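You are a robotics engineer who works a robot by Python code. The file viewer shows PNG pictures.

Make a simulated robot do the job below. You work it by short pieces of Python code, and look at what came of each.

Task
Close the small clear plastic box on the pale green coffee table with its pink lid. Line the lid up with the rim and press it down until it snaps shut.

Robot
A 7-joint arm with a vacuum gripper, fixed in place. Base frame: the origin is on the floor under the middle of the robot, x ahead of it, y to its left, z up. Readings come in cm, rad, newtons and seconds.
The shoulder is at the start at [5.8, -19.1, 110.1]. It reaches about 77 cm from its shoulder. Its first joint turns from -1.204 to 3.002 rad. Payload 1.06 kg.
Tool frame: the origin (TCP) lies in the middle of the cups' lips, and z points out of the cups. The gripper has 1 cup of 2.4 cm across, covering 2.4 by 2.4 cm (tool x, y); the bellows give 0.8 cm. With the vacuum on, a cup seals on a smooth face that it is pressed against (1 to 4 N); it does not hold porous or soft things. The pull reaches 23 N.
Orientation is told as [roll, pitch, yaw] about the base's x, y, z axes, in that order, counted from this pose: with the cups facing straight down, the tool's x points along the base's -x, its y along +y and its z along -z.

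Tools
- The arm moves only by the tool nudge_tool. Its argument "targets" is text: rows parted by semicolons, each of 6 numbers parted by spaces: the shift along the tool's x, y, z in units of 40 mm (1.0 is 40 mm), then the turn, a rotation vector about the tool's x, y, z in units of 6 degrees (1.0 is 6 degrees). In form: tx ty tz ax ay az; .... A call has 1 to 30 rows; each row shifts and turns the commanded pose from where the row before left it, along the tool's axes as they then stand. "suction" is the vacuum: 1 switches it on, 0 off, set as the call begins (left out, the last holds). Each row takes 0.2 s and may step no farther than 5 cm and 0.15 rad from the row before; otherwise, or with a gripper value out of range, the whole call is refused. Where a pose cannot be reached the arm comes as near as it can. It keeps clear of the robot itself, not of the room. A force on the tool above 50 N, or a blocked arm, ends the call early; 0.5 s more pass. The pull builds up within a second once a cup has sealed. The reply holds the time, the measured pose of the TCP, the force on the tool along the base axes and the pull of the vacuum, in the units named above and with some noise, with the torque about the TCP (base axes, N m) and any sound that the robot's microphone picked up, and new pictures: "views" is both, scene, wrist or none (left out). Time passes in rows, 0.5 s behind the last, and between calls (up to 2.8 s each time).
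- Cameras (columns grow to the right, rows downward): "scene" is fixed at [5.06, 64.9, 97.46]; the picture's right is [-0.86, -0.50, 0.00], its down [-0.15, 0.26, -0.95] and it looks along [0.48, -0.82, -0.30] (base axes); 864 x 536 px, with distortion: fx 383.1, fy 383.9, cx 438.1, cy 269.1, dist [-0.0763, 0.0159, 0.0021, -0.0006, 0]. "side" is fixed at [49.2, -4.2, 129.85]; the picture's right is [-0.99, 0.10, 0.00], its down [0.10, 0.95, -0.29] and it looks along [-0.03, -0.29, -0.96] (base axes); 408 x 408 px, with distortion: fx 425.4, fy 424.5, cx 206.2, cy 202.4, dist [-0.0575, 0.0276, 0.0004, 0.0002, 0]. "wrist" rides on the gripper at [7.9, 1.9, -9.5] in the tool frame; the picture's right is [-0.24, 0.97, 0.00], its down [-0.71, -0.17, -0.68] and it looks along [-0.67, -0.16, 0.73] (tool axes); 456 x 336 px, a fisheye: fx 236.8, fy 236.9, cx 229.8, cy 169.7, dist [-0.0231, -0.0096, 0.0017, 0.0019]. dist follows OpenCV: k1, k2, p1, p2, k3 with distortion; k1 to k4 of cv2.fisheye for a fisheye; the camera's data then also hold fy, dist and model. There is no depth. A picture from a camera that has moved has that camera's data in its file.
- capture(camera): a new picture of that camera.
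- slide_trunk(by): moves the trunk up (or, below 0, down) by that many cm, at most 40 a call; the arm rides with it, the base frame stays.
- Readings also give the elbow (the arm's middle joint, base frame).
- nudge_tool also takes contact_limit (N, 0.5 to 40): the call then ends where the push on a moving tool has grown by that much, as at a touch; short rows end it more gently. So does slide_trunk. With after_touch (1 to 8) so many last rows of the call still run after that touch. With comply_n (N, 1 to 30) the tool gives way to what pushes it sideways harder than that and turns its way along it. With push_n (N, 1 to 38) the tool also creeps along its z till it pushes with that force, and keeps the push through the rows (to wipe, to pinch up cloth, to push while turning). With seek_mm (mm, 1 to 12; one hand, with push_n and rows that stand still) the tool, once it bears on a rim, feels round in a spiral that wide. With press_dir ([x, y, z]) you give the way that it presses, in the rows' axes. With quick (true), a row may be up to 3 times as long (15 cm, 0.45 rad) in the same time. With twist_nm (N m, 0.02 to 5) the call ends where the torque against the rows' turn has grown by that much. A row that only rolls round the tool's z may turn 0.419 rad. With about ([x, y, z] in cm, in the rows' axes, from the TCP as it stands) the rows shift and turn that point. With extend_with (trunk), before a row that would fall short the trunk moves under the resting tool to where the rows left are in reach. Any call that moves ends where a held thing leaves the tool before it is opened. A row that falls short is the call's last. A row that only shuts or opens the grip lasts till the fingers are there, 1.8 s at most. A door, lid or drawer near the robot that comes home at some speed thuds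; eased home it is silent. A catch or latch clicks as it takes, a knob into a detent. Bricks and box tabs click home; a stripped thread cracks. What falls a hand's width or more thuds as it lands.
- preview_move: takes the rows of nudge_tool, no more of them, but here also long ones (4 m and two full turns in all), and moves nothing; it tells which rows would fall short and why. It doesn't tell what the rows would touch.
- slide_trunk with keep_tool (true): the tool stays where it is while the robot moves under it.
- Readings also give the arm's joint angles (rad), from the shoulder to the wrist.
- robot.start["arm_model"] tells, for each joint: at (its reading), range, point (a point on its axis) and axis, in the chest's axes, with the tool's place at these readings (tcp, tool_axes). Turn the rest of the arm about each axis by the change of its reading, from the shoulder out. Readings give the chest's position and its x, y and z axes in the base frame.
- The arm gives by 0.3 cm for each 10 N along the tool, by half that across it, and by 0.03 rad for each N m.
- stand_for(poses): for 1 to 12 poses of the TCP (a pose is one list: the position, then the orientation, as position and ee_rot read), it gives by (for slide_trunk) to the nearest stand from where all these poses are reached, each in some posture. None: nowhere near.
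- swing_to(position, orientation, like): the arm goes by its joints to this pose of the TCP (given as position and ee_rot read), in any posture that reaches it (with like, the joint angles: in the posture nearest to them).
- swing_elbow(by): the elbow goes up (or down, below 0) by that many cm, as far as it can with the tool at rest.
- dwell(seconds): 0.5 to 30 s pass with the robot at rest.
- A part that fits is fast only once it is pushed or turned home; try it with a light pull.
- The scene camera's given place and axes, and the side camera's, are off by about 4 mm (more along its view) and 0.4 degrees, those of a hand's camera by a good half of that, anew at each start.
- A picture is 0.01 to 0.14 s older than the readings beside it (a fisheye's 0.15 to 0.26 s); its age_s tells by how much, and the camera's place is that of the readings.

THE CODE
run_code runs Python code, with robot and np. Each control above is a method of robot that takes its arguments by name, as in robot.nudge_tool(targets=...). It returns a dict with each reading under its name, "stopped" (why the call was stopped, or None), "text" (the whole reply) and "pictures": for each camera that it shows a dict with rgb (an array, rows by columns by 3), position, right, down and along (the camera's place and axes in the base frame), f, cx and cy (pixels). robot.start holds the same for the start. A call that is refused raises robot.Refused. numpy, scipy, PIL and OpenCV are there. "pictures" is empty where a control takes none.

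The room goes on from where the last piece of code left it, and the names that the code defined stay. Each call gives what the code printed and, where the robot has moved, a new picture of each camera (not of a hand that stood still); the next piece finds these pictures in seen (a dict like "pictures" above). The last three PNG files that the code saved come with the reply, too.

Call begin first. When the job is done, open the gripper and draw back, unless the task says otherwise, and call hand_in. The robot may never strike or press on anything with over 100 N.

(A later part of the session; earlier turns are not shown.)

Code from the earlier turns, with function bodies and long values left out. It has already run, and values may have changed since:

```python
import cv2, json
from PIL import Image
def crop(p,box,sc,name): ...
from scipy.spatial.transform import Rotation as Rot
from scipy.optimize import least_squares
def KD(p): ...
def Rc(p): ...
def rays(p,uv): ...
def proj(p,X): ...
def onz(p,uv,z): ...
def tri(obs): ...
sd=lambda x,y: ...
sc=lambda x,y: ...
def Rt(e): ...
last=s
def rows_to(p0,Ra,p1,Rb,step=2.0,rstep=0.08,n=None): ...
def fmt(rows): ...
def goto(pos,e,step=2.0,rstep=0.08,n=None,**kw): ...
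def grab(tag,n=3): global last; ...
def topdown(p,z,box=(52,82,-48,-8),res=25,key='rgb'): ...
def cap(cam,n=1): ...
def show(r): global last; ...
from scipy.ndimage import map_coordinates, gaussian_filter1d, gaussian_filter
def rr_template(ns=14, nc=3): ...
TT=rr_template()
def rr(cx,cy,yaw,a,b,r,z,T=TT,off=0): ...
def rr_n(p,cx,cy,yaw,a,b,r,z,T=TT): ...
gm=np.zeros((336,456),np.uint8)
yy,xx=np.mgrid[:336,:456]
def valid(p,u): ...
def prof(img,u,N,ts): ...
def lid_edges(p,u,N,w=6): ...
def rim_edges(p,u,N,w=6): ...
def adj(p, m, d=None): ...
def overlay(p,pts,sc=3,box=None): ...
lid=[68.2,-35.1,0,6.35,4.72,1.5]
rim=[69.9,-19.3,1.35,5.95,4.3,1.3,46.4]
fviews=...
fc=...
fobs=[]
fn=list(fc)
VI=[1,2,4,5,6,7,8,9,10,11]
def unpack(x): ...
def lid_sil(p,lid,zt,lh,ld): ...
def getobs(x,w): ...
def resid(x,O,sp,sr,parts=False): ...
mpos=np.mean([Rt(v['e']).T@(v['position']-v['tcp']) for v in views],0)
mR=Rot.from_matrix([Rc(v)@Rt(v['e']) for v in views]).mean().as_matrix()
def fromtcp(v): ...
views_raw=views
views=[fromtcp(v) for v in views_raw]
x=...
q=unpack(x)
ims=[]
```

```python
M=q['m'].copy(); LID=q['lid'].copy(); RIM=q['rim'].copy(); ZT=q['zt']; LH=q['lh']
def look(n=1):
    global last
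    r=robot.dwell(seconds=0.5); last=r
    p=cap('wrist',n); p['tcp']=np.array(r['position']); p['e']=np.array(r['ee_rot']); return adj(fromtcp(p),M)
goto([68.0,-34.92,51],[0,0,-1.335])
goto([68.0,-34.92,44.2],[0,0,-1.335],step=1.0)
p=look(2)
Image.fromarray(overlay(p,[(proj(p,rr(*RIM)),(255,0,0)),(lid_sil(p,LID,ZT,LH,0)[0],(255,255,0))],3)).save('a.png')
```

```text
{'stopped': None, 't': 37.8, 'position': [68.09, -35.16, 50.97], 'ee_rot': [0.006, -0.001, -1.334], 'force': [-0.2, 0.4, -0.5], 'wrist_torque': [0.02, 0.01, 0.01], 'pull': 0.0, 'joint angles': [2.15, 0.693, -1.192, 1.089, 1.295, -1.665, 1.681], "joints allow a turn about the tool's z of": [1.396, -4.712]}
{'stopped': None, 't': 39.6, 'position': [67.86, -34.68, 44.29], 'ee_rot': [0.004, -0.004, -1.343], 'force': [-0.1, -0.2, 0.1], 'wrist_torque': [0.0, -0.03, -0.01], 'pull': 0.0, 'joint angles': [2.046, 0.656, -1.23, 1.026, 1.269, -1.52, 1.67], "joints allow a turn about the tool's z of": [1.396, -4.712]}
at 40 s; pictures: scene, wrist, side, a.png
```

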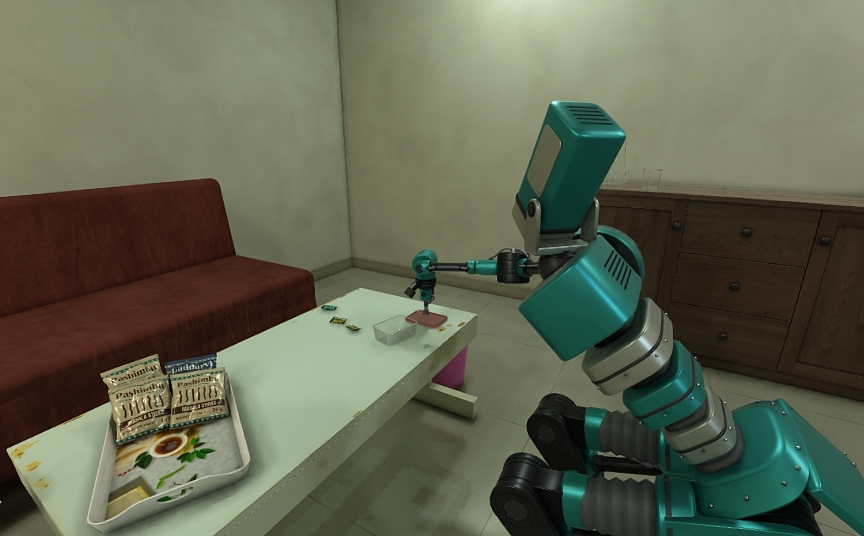

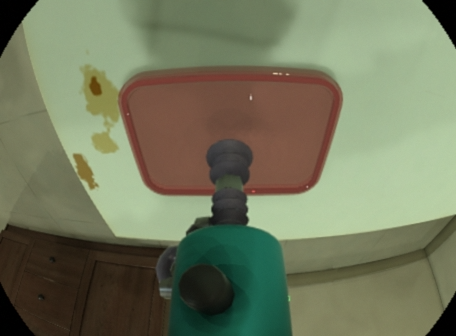

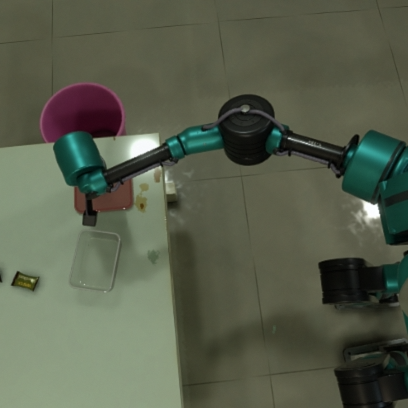

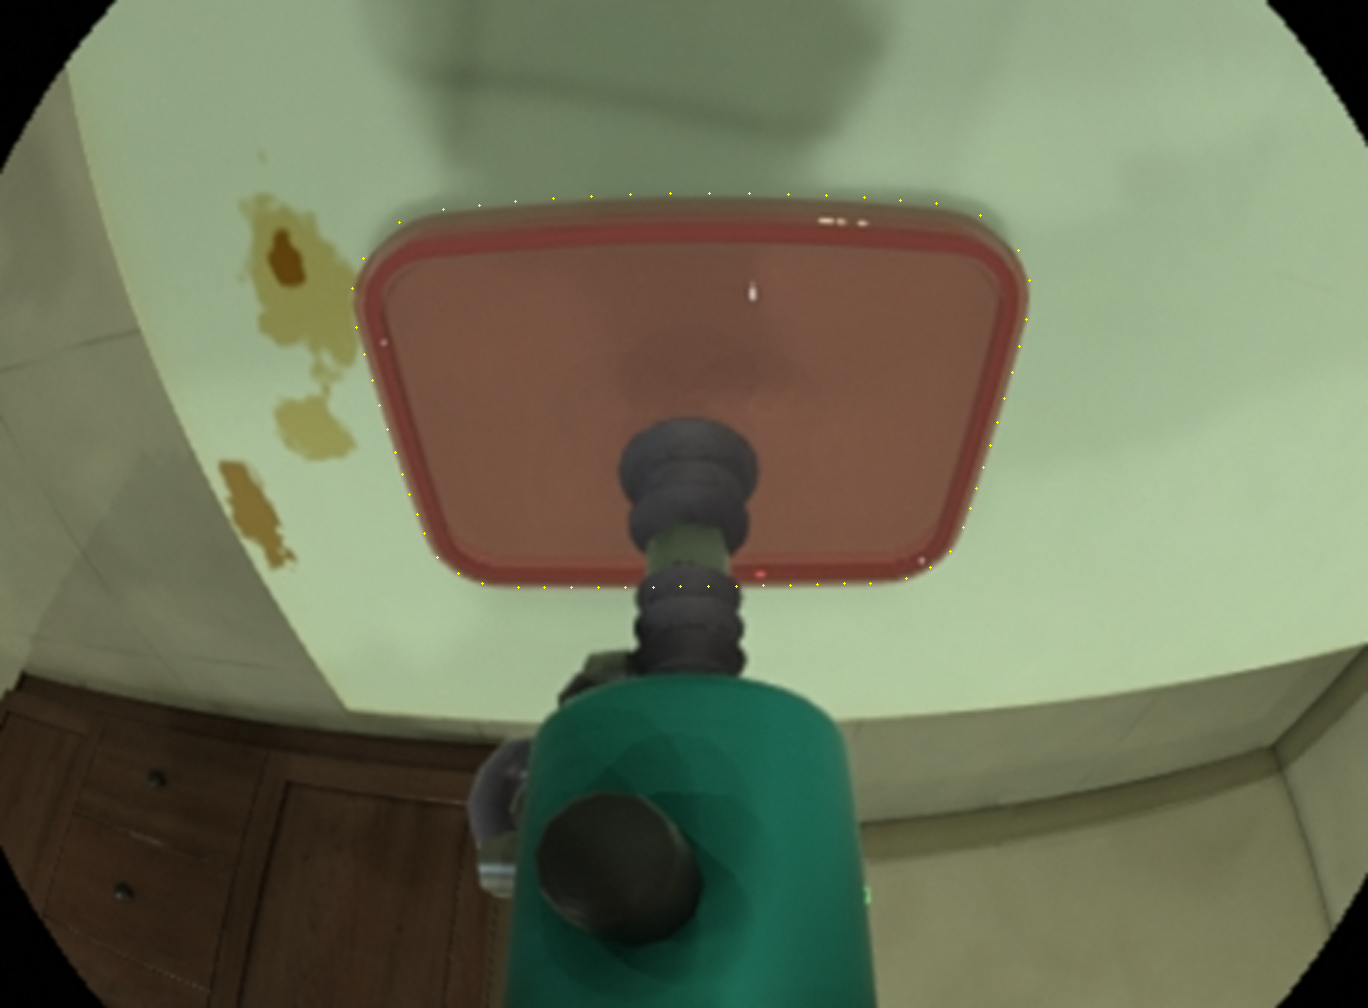

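```python
def rel(d,rv=(0,0,0),n=1,**kw):
    R=Rt(last['ee_rot']); Rb=Rot.from_rotvec(rv).as_matrix()@R
    return show(robot.nudge_tool(targets=fmt(rows_to([0,0,0],R,d,Rb,n=n)),**kw))
goto([68.0,-34.92,43.4],[0,0,-1.335],n=3)
show(robot.dwell(seconds=.5))
```

```text
{'stopped': None, 't': 41.1, 'position': [68.3, -35.02, 43.33], 'ee_rot': [-0.006, 0.004, -1.331], 'force': [0.3, 0.3, -0.6], 'wrist_torque': [-0.01, -0.03, 0.02], 'pull': 0.0, 'joint angles': [2.044, 0.623, -1.236, 0.949, 1.271, -1.506, 1.621], "joints allow a turn about the tool's z of": [1.396, -4.538]}
{'stopped': None, 't': 41.6, 'position': [68.29, -35.02, 43.34], 'ee_rot': [-0.006, 0.003, -1.333], 'force': [-0.3, -0.3, -0.2], 'mean force': [0.56, 0.39, 0.22], 'wrist_torque': [0.02, 0.0, -0.01], 'pull': 0.0, 'joint angles': [2.044, 0.623, -1.236, 0.951, 1.271, -1.506, 1.621]}
at 42 s; pictures: scene, wrist, side
```

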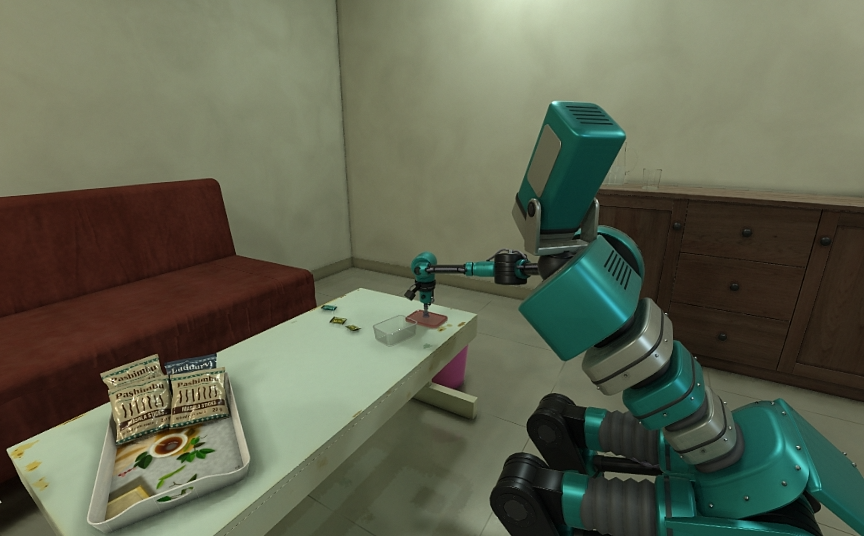

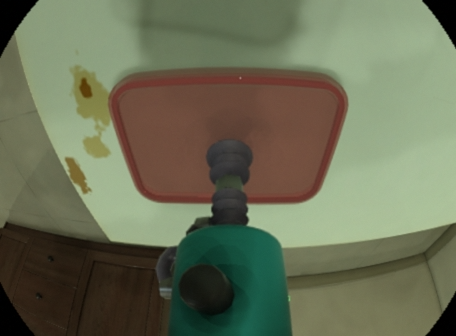

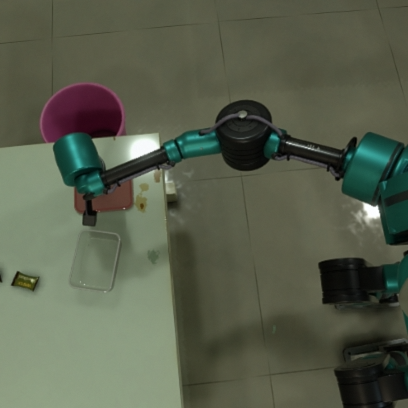

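```python
rel([0,0,-1.4],n=14,contact_limit=2.5,suction=1)
show(robot.dwell(seconds=1.0))
```

```text
{'stopped': "stopped in row 8: the force on the tool changed by as much as was asked; the commanded pose now lies on the row's line, as far along as the tool got", 't': 43.6, 'position': [68.2, -34.98, 42.96], 'ee_rot': [-0.006, 0.003, -1.334], 'force': [-0.4, -0.7, -0.3], 'wrist_torque': [-0.02, -0.05, 0.01], 'pull': 22.5, 'joint angles': [2.037, 0.618, -1.234, 0.939, 1.265, -1.497, 1.616], "joints allow a turn about the tool's z of": [1.396, -4.538], 'stopped in row 8': "the force on the tool changed by as much as was asked; the commanded pose now lies on the row's line, as far along as the tool got"}
{'stopped': None, 't': 44.6, 'position': [68.21, -34.98, 42.96], 'ee_rot': [-0.008, 0.001, -1.334], 'force': [-1.3, 0.6, -0.1], 'mean force': [-0.02, -0.23, 0.21], 'wrist_torque': [0.01, -0.04, 0.01], 'pull': 22.3, 'joint angles': [2.037, 0.616, -1.234, 0.939, 1.267, -1.497, 1.616]}
at 45 s; pictures: scene, wrist, side
```

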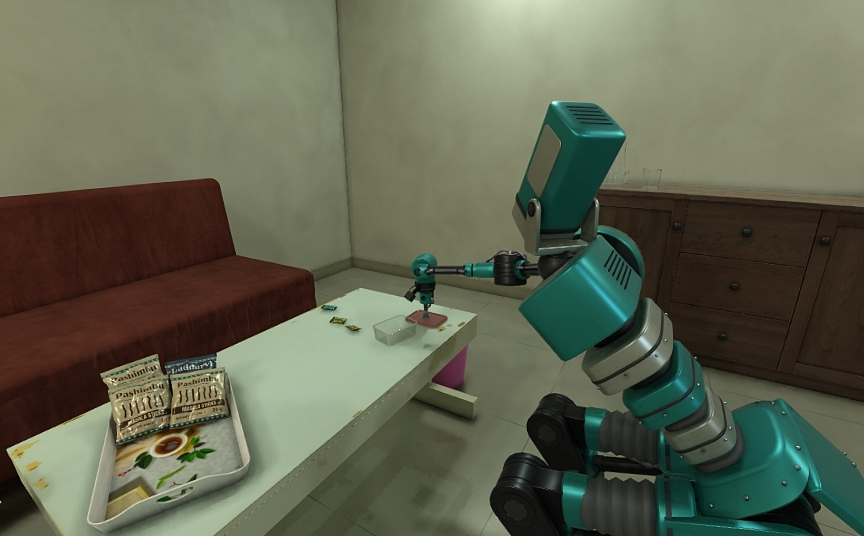

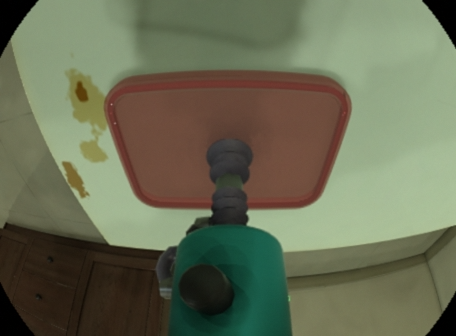

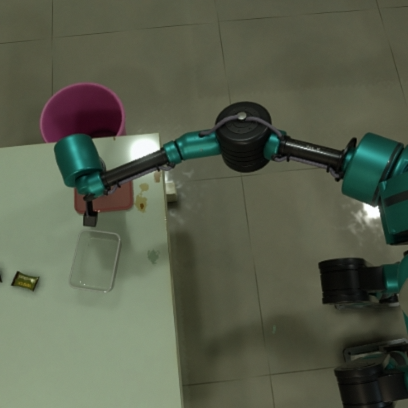

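```python
pg=look(2)
rel([0,0,7.5],n=10)
pl=look(2)
def intool(p):
    # camera in a frame riding with the tool (z up, same as base at ee_rot 0)
    q=dict(p);R=Rot.from_euler('xyz',p['e']).as_matrix(); q['position']=R.T@(p['position']-p['tcp']); q['right'],q['down'],q['along']=Rc(p)@R; return q
def lid3(y,z,off=0):
    X=rr(0,0,0,*LID[3:],z,off=off); return X@Rot.from_euler('xyz',[y[4],y[5],y[2]]).as_matrix().T+np.array([y[0],y[1],y[3]])
def fitlid(p,y0,tilt=.01):
    y=np.array(y0,float)
    for w in(7,4,3):
        u,N=lid_sil(p,[y[0],y[1],y[2],*LID[3:]],y[3]-LH,LH,0); e,ok=lid_edges(p,u,N,w)
        def f(y):
            u0=proj(p,lid3(y,-LH+.1));u1=proj(p,lid3(y,0))
            return np.r_[np.maximum(((u0-e)*N).sum(1),((u1-e)*N).sum(1))[ok]/.5,y[4:]/tilt]
        so=least_squares(f,y,loss='soft_l1');y=so.x
    return y,np.median(abs(so.fun))*.5,e[ok]
ims=[]
for p in(pg,pl):
    t=intool(p); y,res,e=fitlid(t,[0,-.2,1.337,-.1,0,0]); print(y,res)
    ims.append(overlay(t,[(proj(t,lid3(y,0)),(255,255,0)),(proj(t,lid3(y,-LH+.1)),(0,255,255)),(e,(0,0,255))],4,(80,40,380,230)))
Image.fromarray(np.vstack(ims)).save('a.png')
```

```text
{'stopped': None, 't': 47.5, 'position': [68.1, -35.01, 50.41], 'ee_rot': [-0.008, 0.003, -1.334], 'force': [-0.1, -0.9, -0.7], 'wrist_torque': [-0.03, -0.02, -0.01], 'pull': 22.9, 'joint angles': [2.131, 0.674, -1.175, 1.061, 1.281, -1.665, 1.667], "joints allow a turn about the tool's z of": [1.396, -4.712]}
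[ 0.051 -0.086  1.335 -0.235 -0.002 -0.002] 0.08944640449948665
[ 0.049 -0.092  1.337 -0.216 -0.004 -0.   ] 0.15453835765309065
at 48 s; pictures: scene, wrist, side, a.png
```

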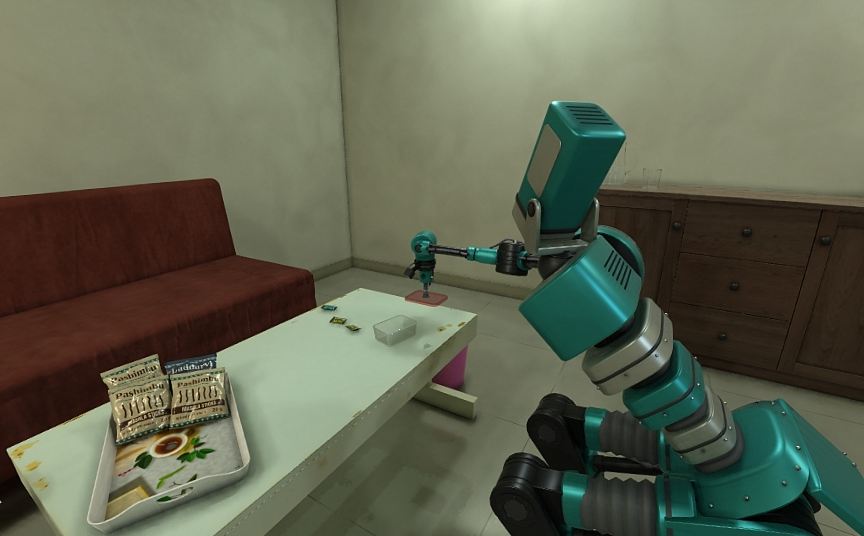

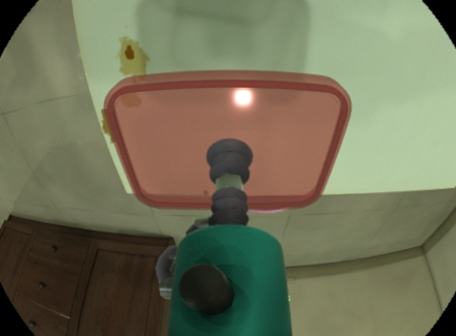

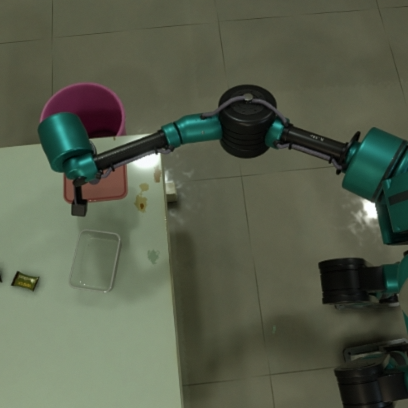

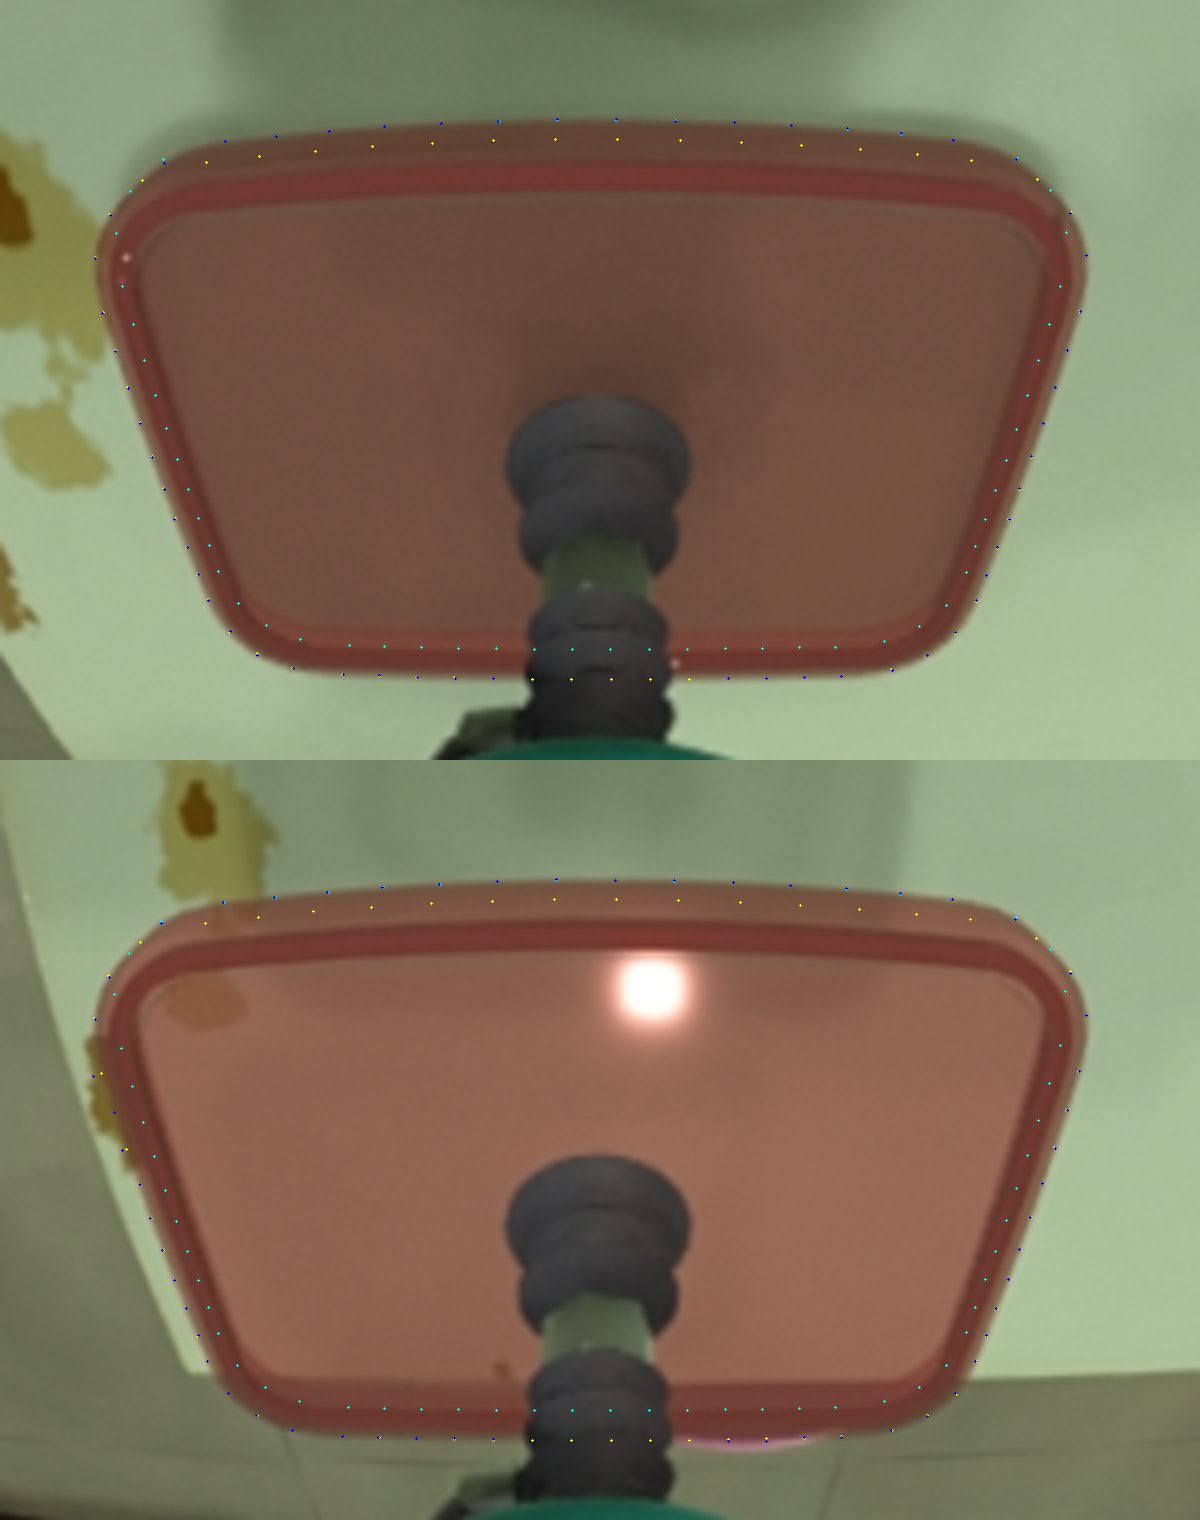

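```python
Y=y.copy()
goto([69.3,-19.27,50.4],[0,0,-0.002],step=1.0,rstep=0.06)
p=look(2)
def ov(p,sc=4,box=(70,20,390,240)):
    t=intool(p)
    return overlay(p,[(proj(p,rr(*RIM)),(0,0,255)),(proj(t,lid3(Y,-LH+.1)),(0,255,255))],sc,box)
Image.fromarray(ov(p)).save('a.png')
```

```text
{'stopped': None, 't': 52.9, 'position': [69.13, -19.17, 50.41], 'ee_rot': [-0.002, -0.001, 0.005], 'force': [0.5, -0.5, 0.0], 'wrist_torque': [-0.01, -0.03, 0.02], 'pull': 22.4, 'joint angles': [2.18, 0.461, -1.306, 1.185, 1.323, -1.648, 0.684], "joints allow a turn about the tool's z of": [2.967, -3.665]}
at 53 s; pictures: scene, wrist, side, a.png
```

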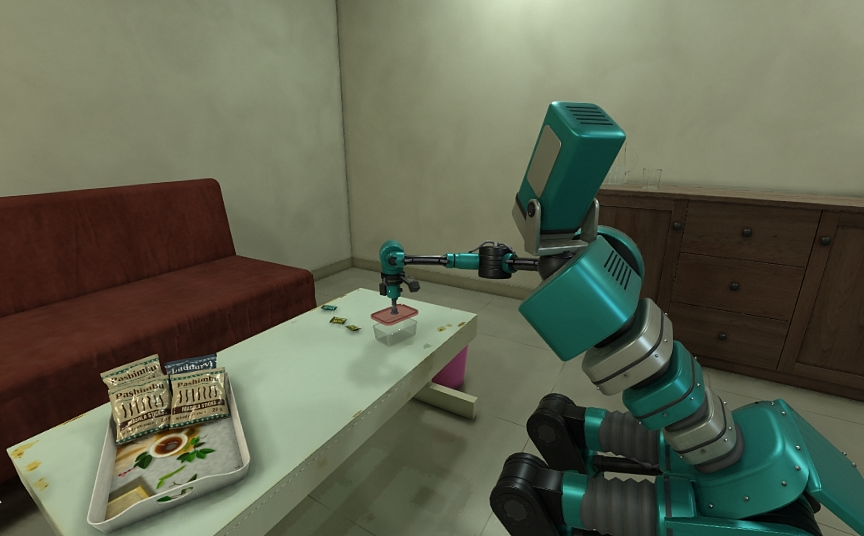

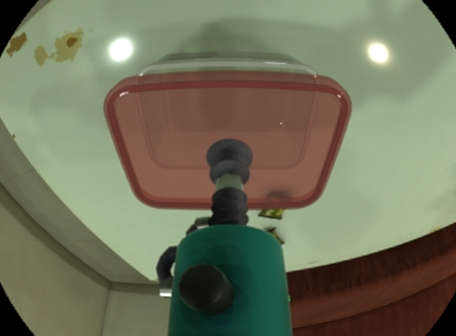

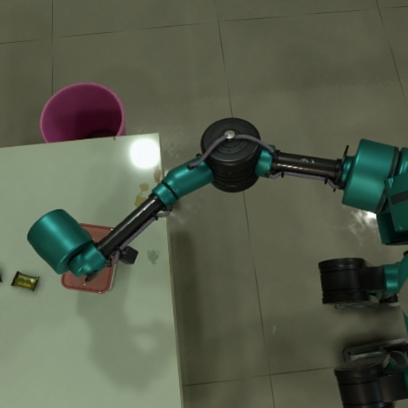

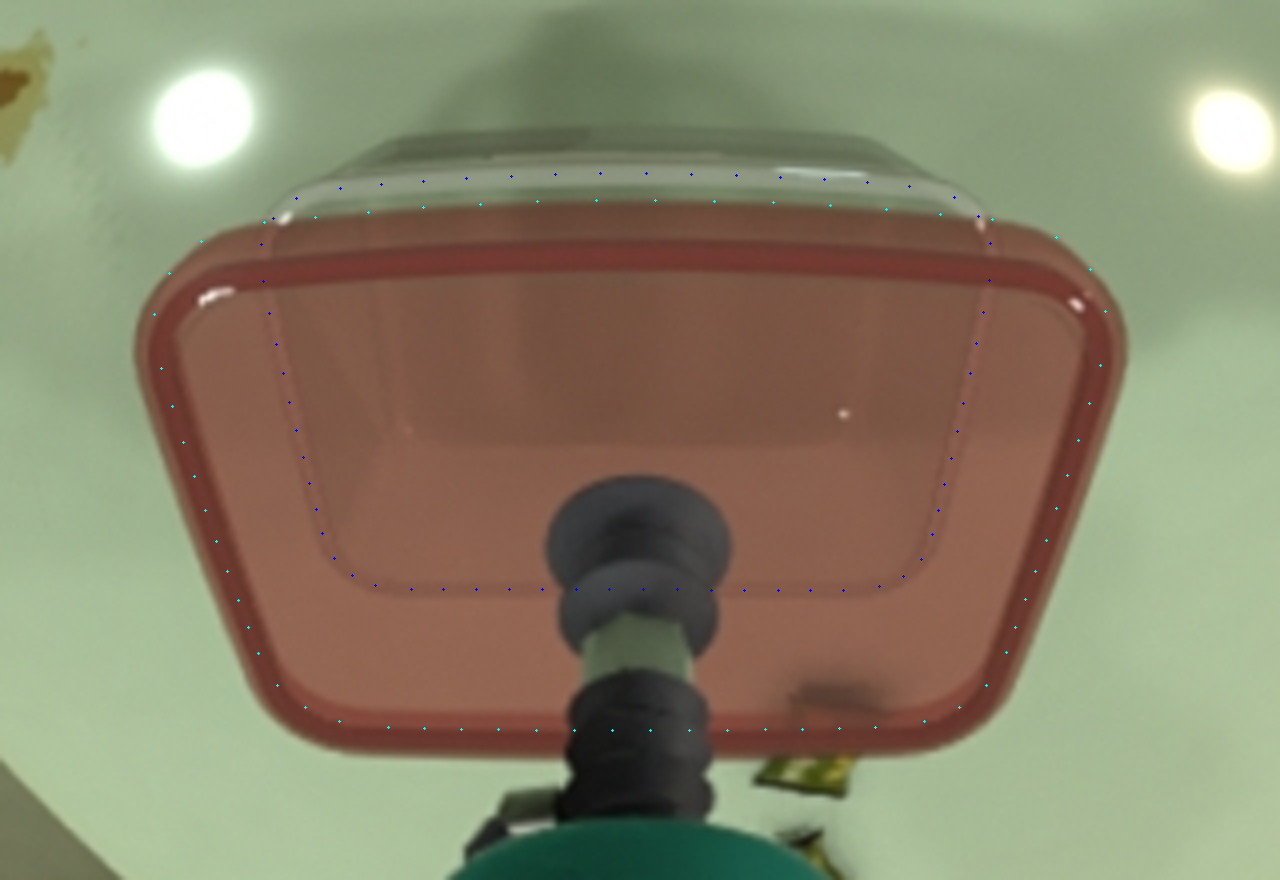

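```python
rel([0.11,-0.12,-2.2],(0.002,0,-0.004),n=6)
p=look(3); print(p['tcp'],p['e'])
Image.fromarray(ov(p)).save('a.png')
crop(cap('scene',4),(360,290,430,355),14,'b.png')
```

```text
{'stopped': None, 't': 54.9, 'position': [69.28, -19.36, 48.18], 'ee_rot': [-0.002, -0.001, 0.001], 'force': [0.6, 0.8, 0.3], 'wrist_torque': [-0.01, 0.0, -0.01], 'pull': 23.5, 'joint angles': [2.145, 0.452, -1.312, 1.159, 1.3, -1.609, 0.668], "joints allow a turn about the tool's z of": [2.443, -3.665]}
[ 69.27 -19.36  48.18] [-0.002 -0.001  0.003]
at 55 s; pictures: scene, wrist, side, a.png, b.png
```

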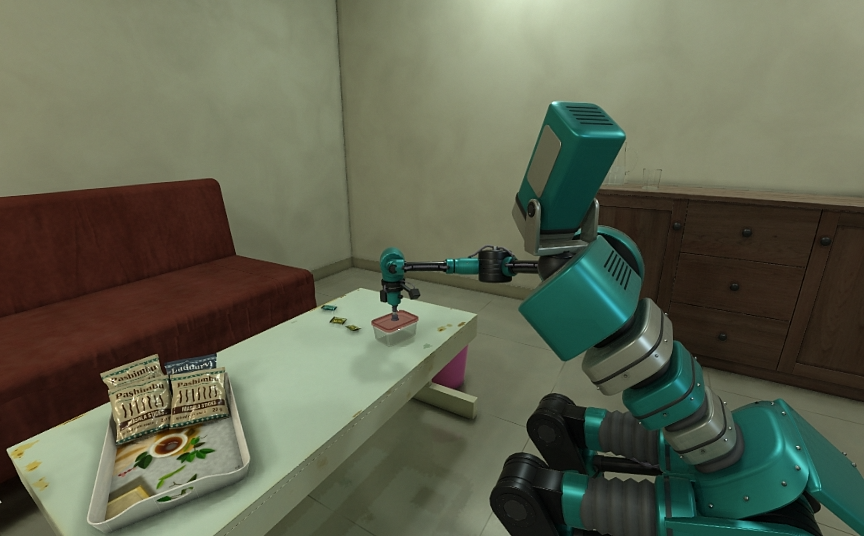

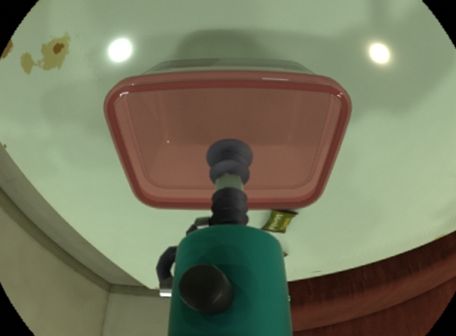

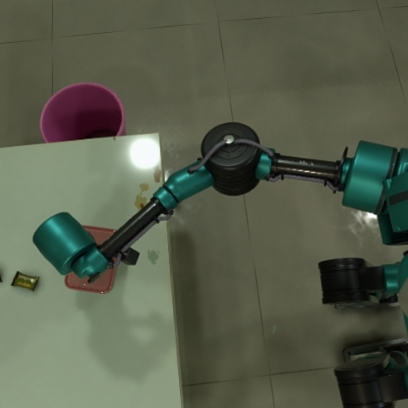

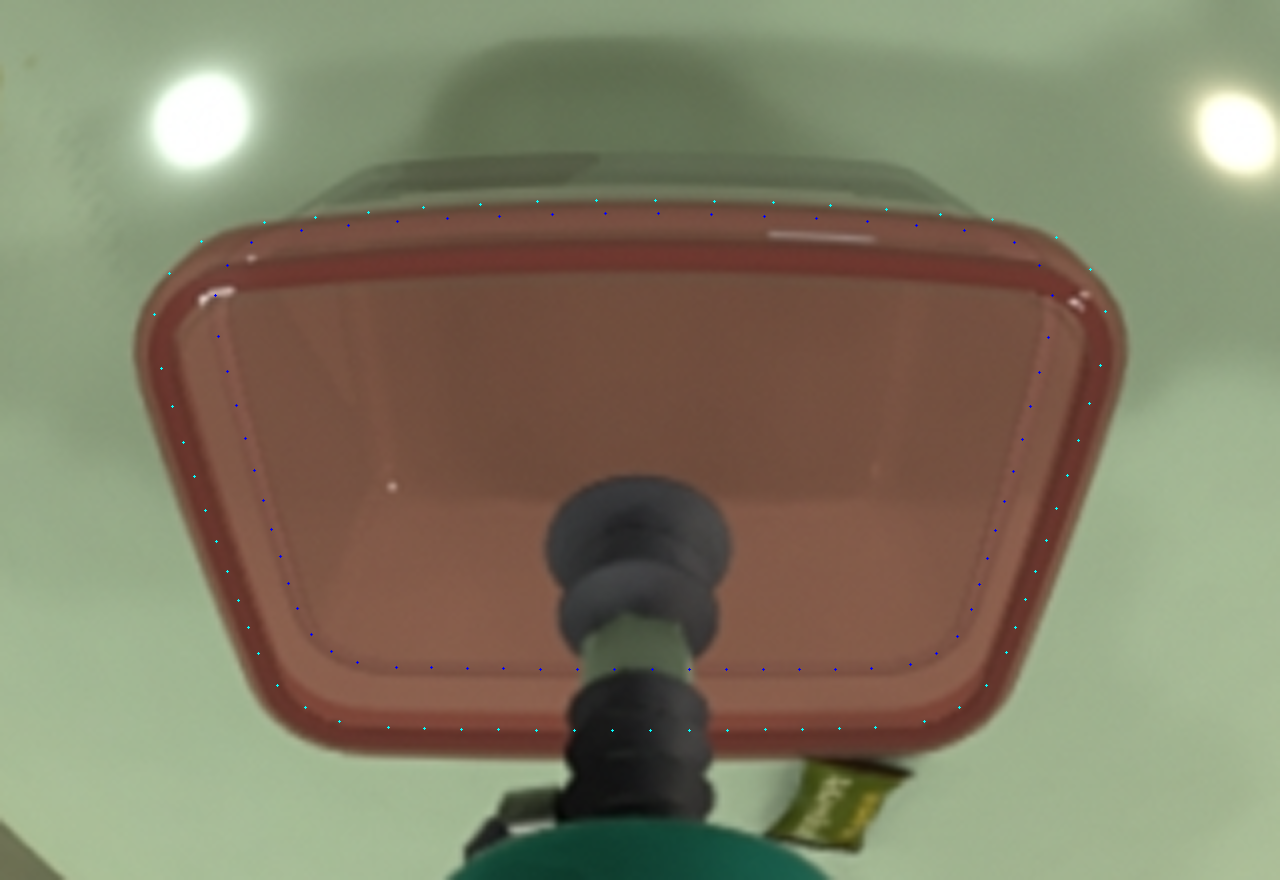

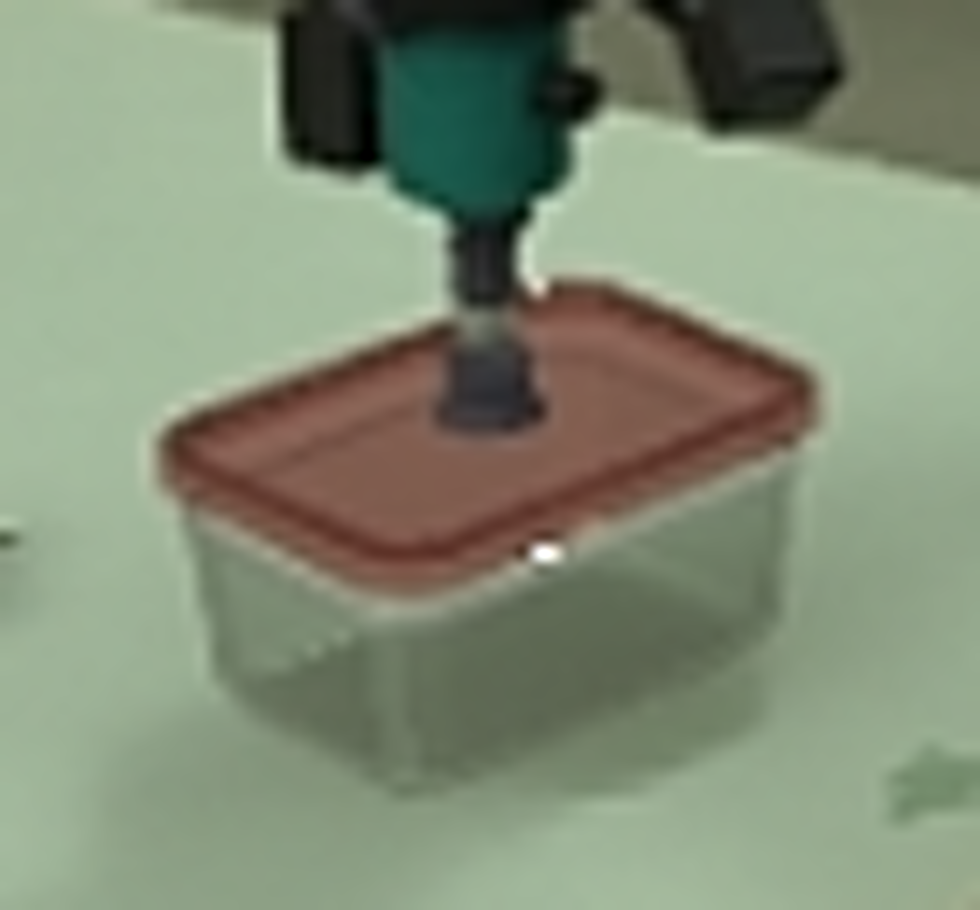

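```python
rel([0,0,-1.8],n=18,contact_limit=4)
show(robot.dwell(seconds=.5))
p=look(3); print(p['tcp'],p['e'])
print(fitlid(intool(p),Y)[:2])
Image.fromarray(ov(p)).save('a.png')
crop(cap('scene',4),(360,290,430,355),14,'b.png')
```

```text
{'stopped': "stopped in row 14: the force on the tool changed by as much as was asked; the commanded pose now lies on the row's line, as far along as the tool got", 't': 58.7, 'position': [69.25, -19.3, 47.17], 'ee_rot': [0.002, 0.001, -0.006], 'force': [0.5, 0.0, 0.1], 'wrist_torque': [-0.01, 0.02, -0.01], 'pull': 23.1, 'joint angles': [2.126, 0.449, -1.312, 1.147, 1.29, -1.588, 0.67], "joints allow a turn about the tool's z of": [2.443, -3.665], 'stopped in row 14': "the force on the tool changed by as much as was asked; the commanded pose now lies on the row's line, as far along as the tool got"}
{'stopped': None, 't': 59.2, 'position': [69.25, -19.29, 47.2], 'ee_rot': [0.002, -0.001, -0.006], 'force': [-0.1, 0.2, 0.2], 'mean force': [0.28, -0.11, 0.34], 'wrist_torque': [0.01, 0.03, 0.0], 'pull': 22.5, 'joint angles': [2.126, 0.449, -1.312, 1.148, 1.29, -1.588, 0.67]}
[ 69.26 -19.29  47.2 ] [ 0.002 -0.001 -0.006]
(array([ 0.055, -0.041,  1.336, -0.175,  0.006, -0.017]), np.float64(0.12615914739495565))
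at 60 s; pictures: scene, wrist, side, a.png, b.png
```

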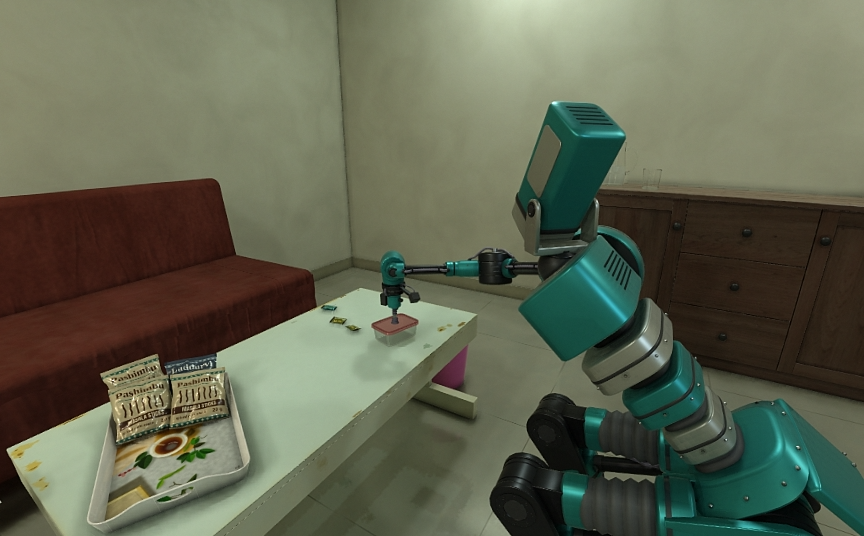

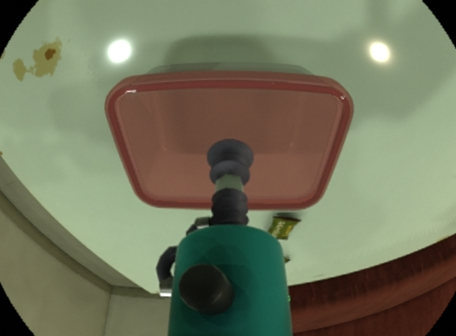

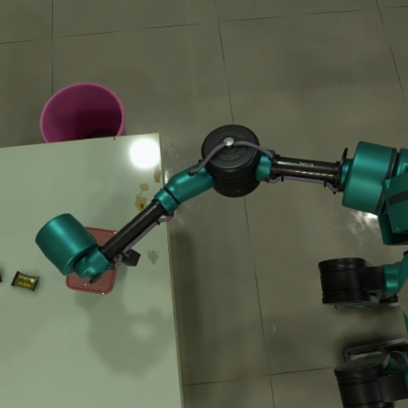

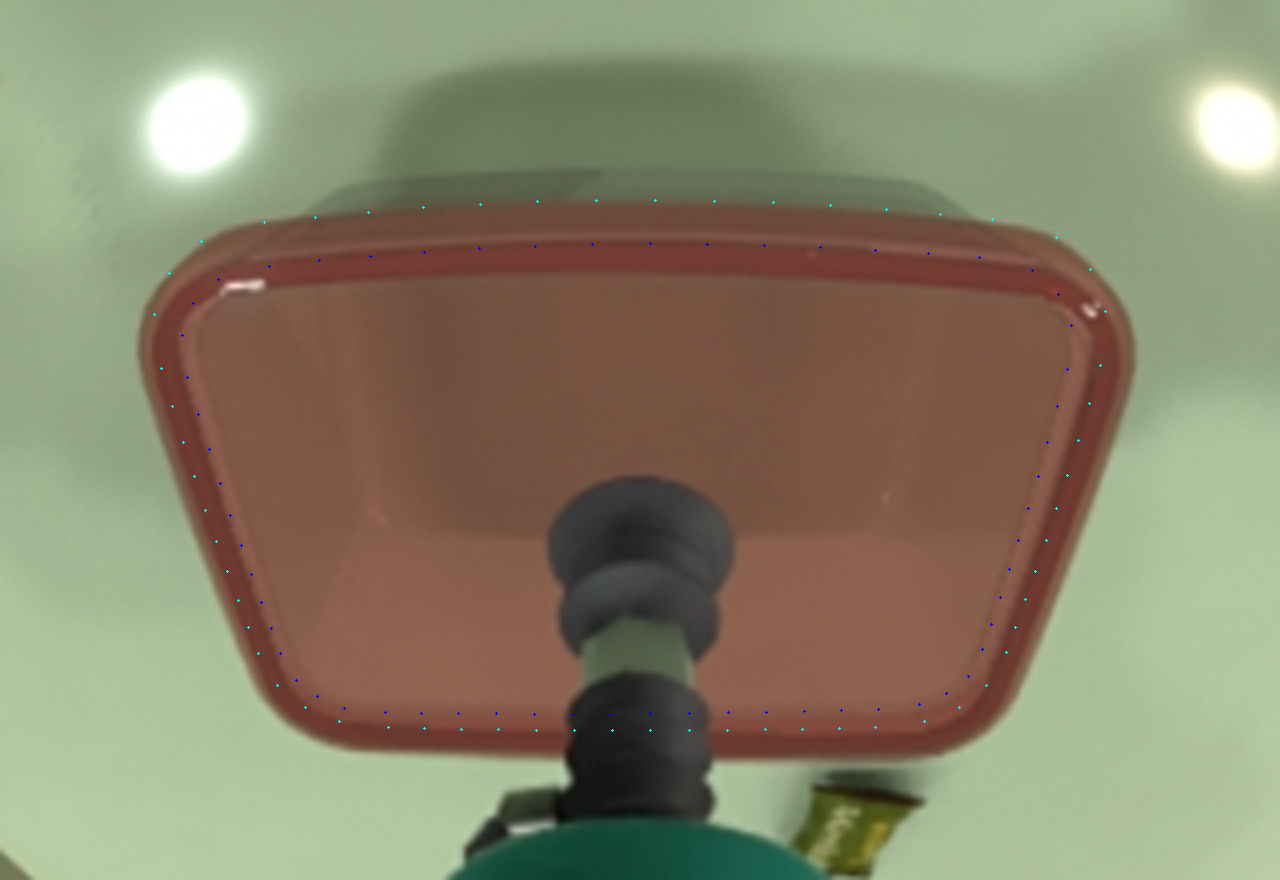

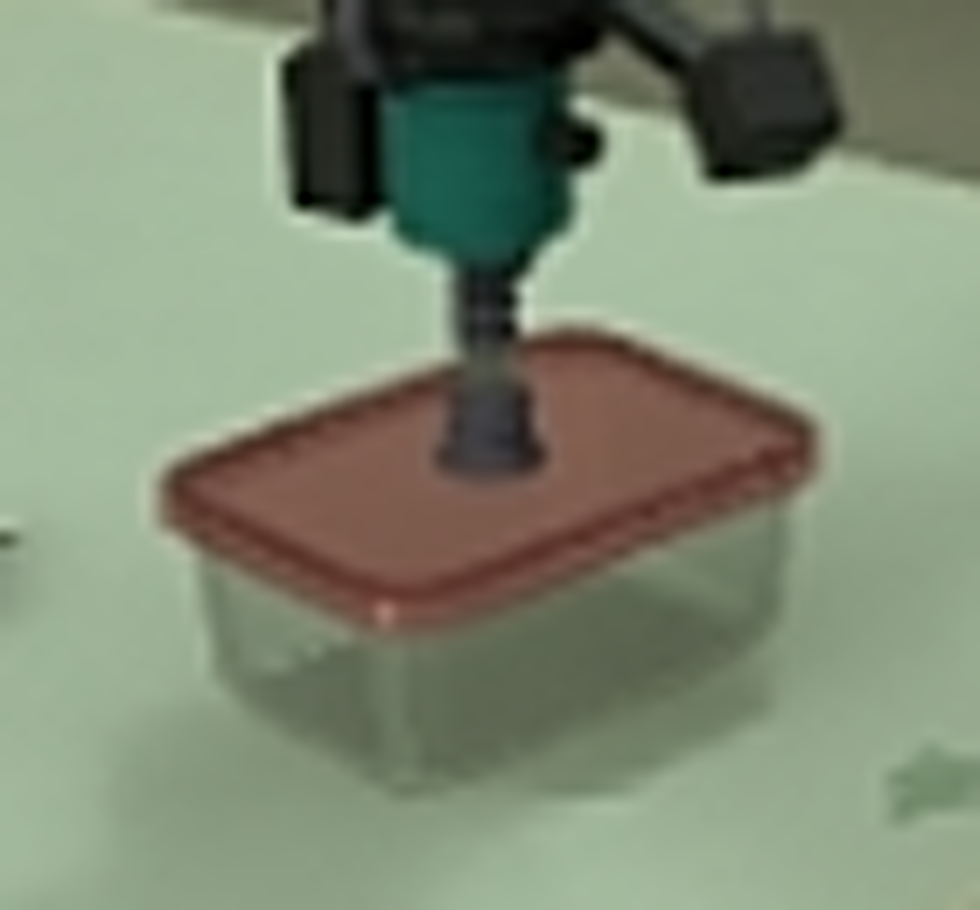

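```python
def brief(r):
    global last
    last=r
    extra={k:r[k] for k in r if k not in('pictures','text','chest axes','chest position','trunk travel left (down, up)','elbow','joint angles',"joints allow a turn about the tool's z of",'stopped') }
    print(r['stopped'],extra); return r
for i in range(12):
    r=brief(robot.nudge_tool(targets='0 0 0.0375 0 0 0; 0 0 0 0 0 0; 0 0 0 0 0 0'))
    if r['stopped'] or r['force'][2]>30 or 'click' in r['text'] or 'snap' in r['text'] or 'sound' in r['text']: break
print(r['text'])
p=look(3)
print(fitlid(intool(p),Y)[:2])
Image.fromarray(ov(p)).save('a.png')
crop(cap('scene',4),(360,290,430,355),14,'b.png')
```

```text
None {'t': 60.4, 'position': [69.27, -19.39, 46.94], 'ee_rot': [0.002, -0.001, -0.006], 'force': [0.2, -0.3, -0.5], 'mean force': [0.26, 0.11, -0.34], 'wrist_torque': [0.01, -0.02, -0.01], 'pull': 22.7}
None {'t': 61.1, 'position': [69.35, -19.32, 46.92], 'ee_rot': [0.001, -0.001, -0.007], 'force': [-0.2, 0.4, 1.1], 'mean force': [0.02, 0.4, 1.31], 'wrist_torque': [-0.1, 0.0, 0.02], 'pull': 23.2, 'heard': 'snap'}
t: 61.1
position: [69.35, -19.32, 46.92]
ee_rot: [0.001, -0.001, -0.007]
force: [-0.2, 0.4, 1.1]
mean force: [0.02, 0.4, 1.31]
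wrist_torque: [-0.1, 0.0, 0.02]
pull: 23.2
joint angles: [2.121, 0.445, -1.314, 1.143, 1.285, -1.585, 0.668]
elbow: [41.96, -29.46, 65.83]
joints allow a turn about the tool's z of: [2.443, -3.665]
trunk travel left (down, up): [-2.6, 46.6]
chest position: [13.17, -0.07, 74.27]
chest axes: [[0.6744, 0.0, -0.7384], [0.0, 1.0, -0.0001], [0.7384, 0.0, 0.6744]]
heard: snap
(array([ 0.054, -0.041,  1.334, -0.162,  0.002, -0.002]), np.float64(0.11104313945062165))
at 62 s; pictures: scene, wrist, side, a.png, b.png
```

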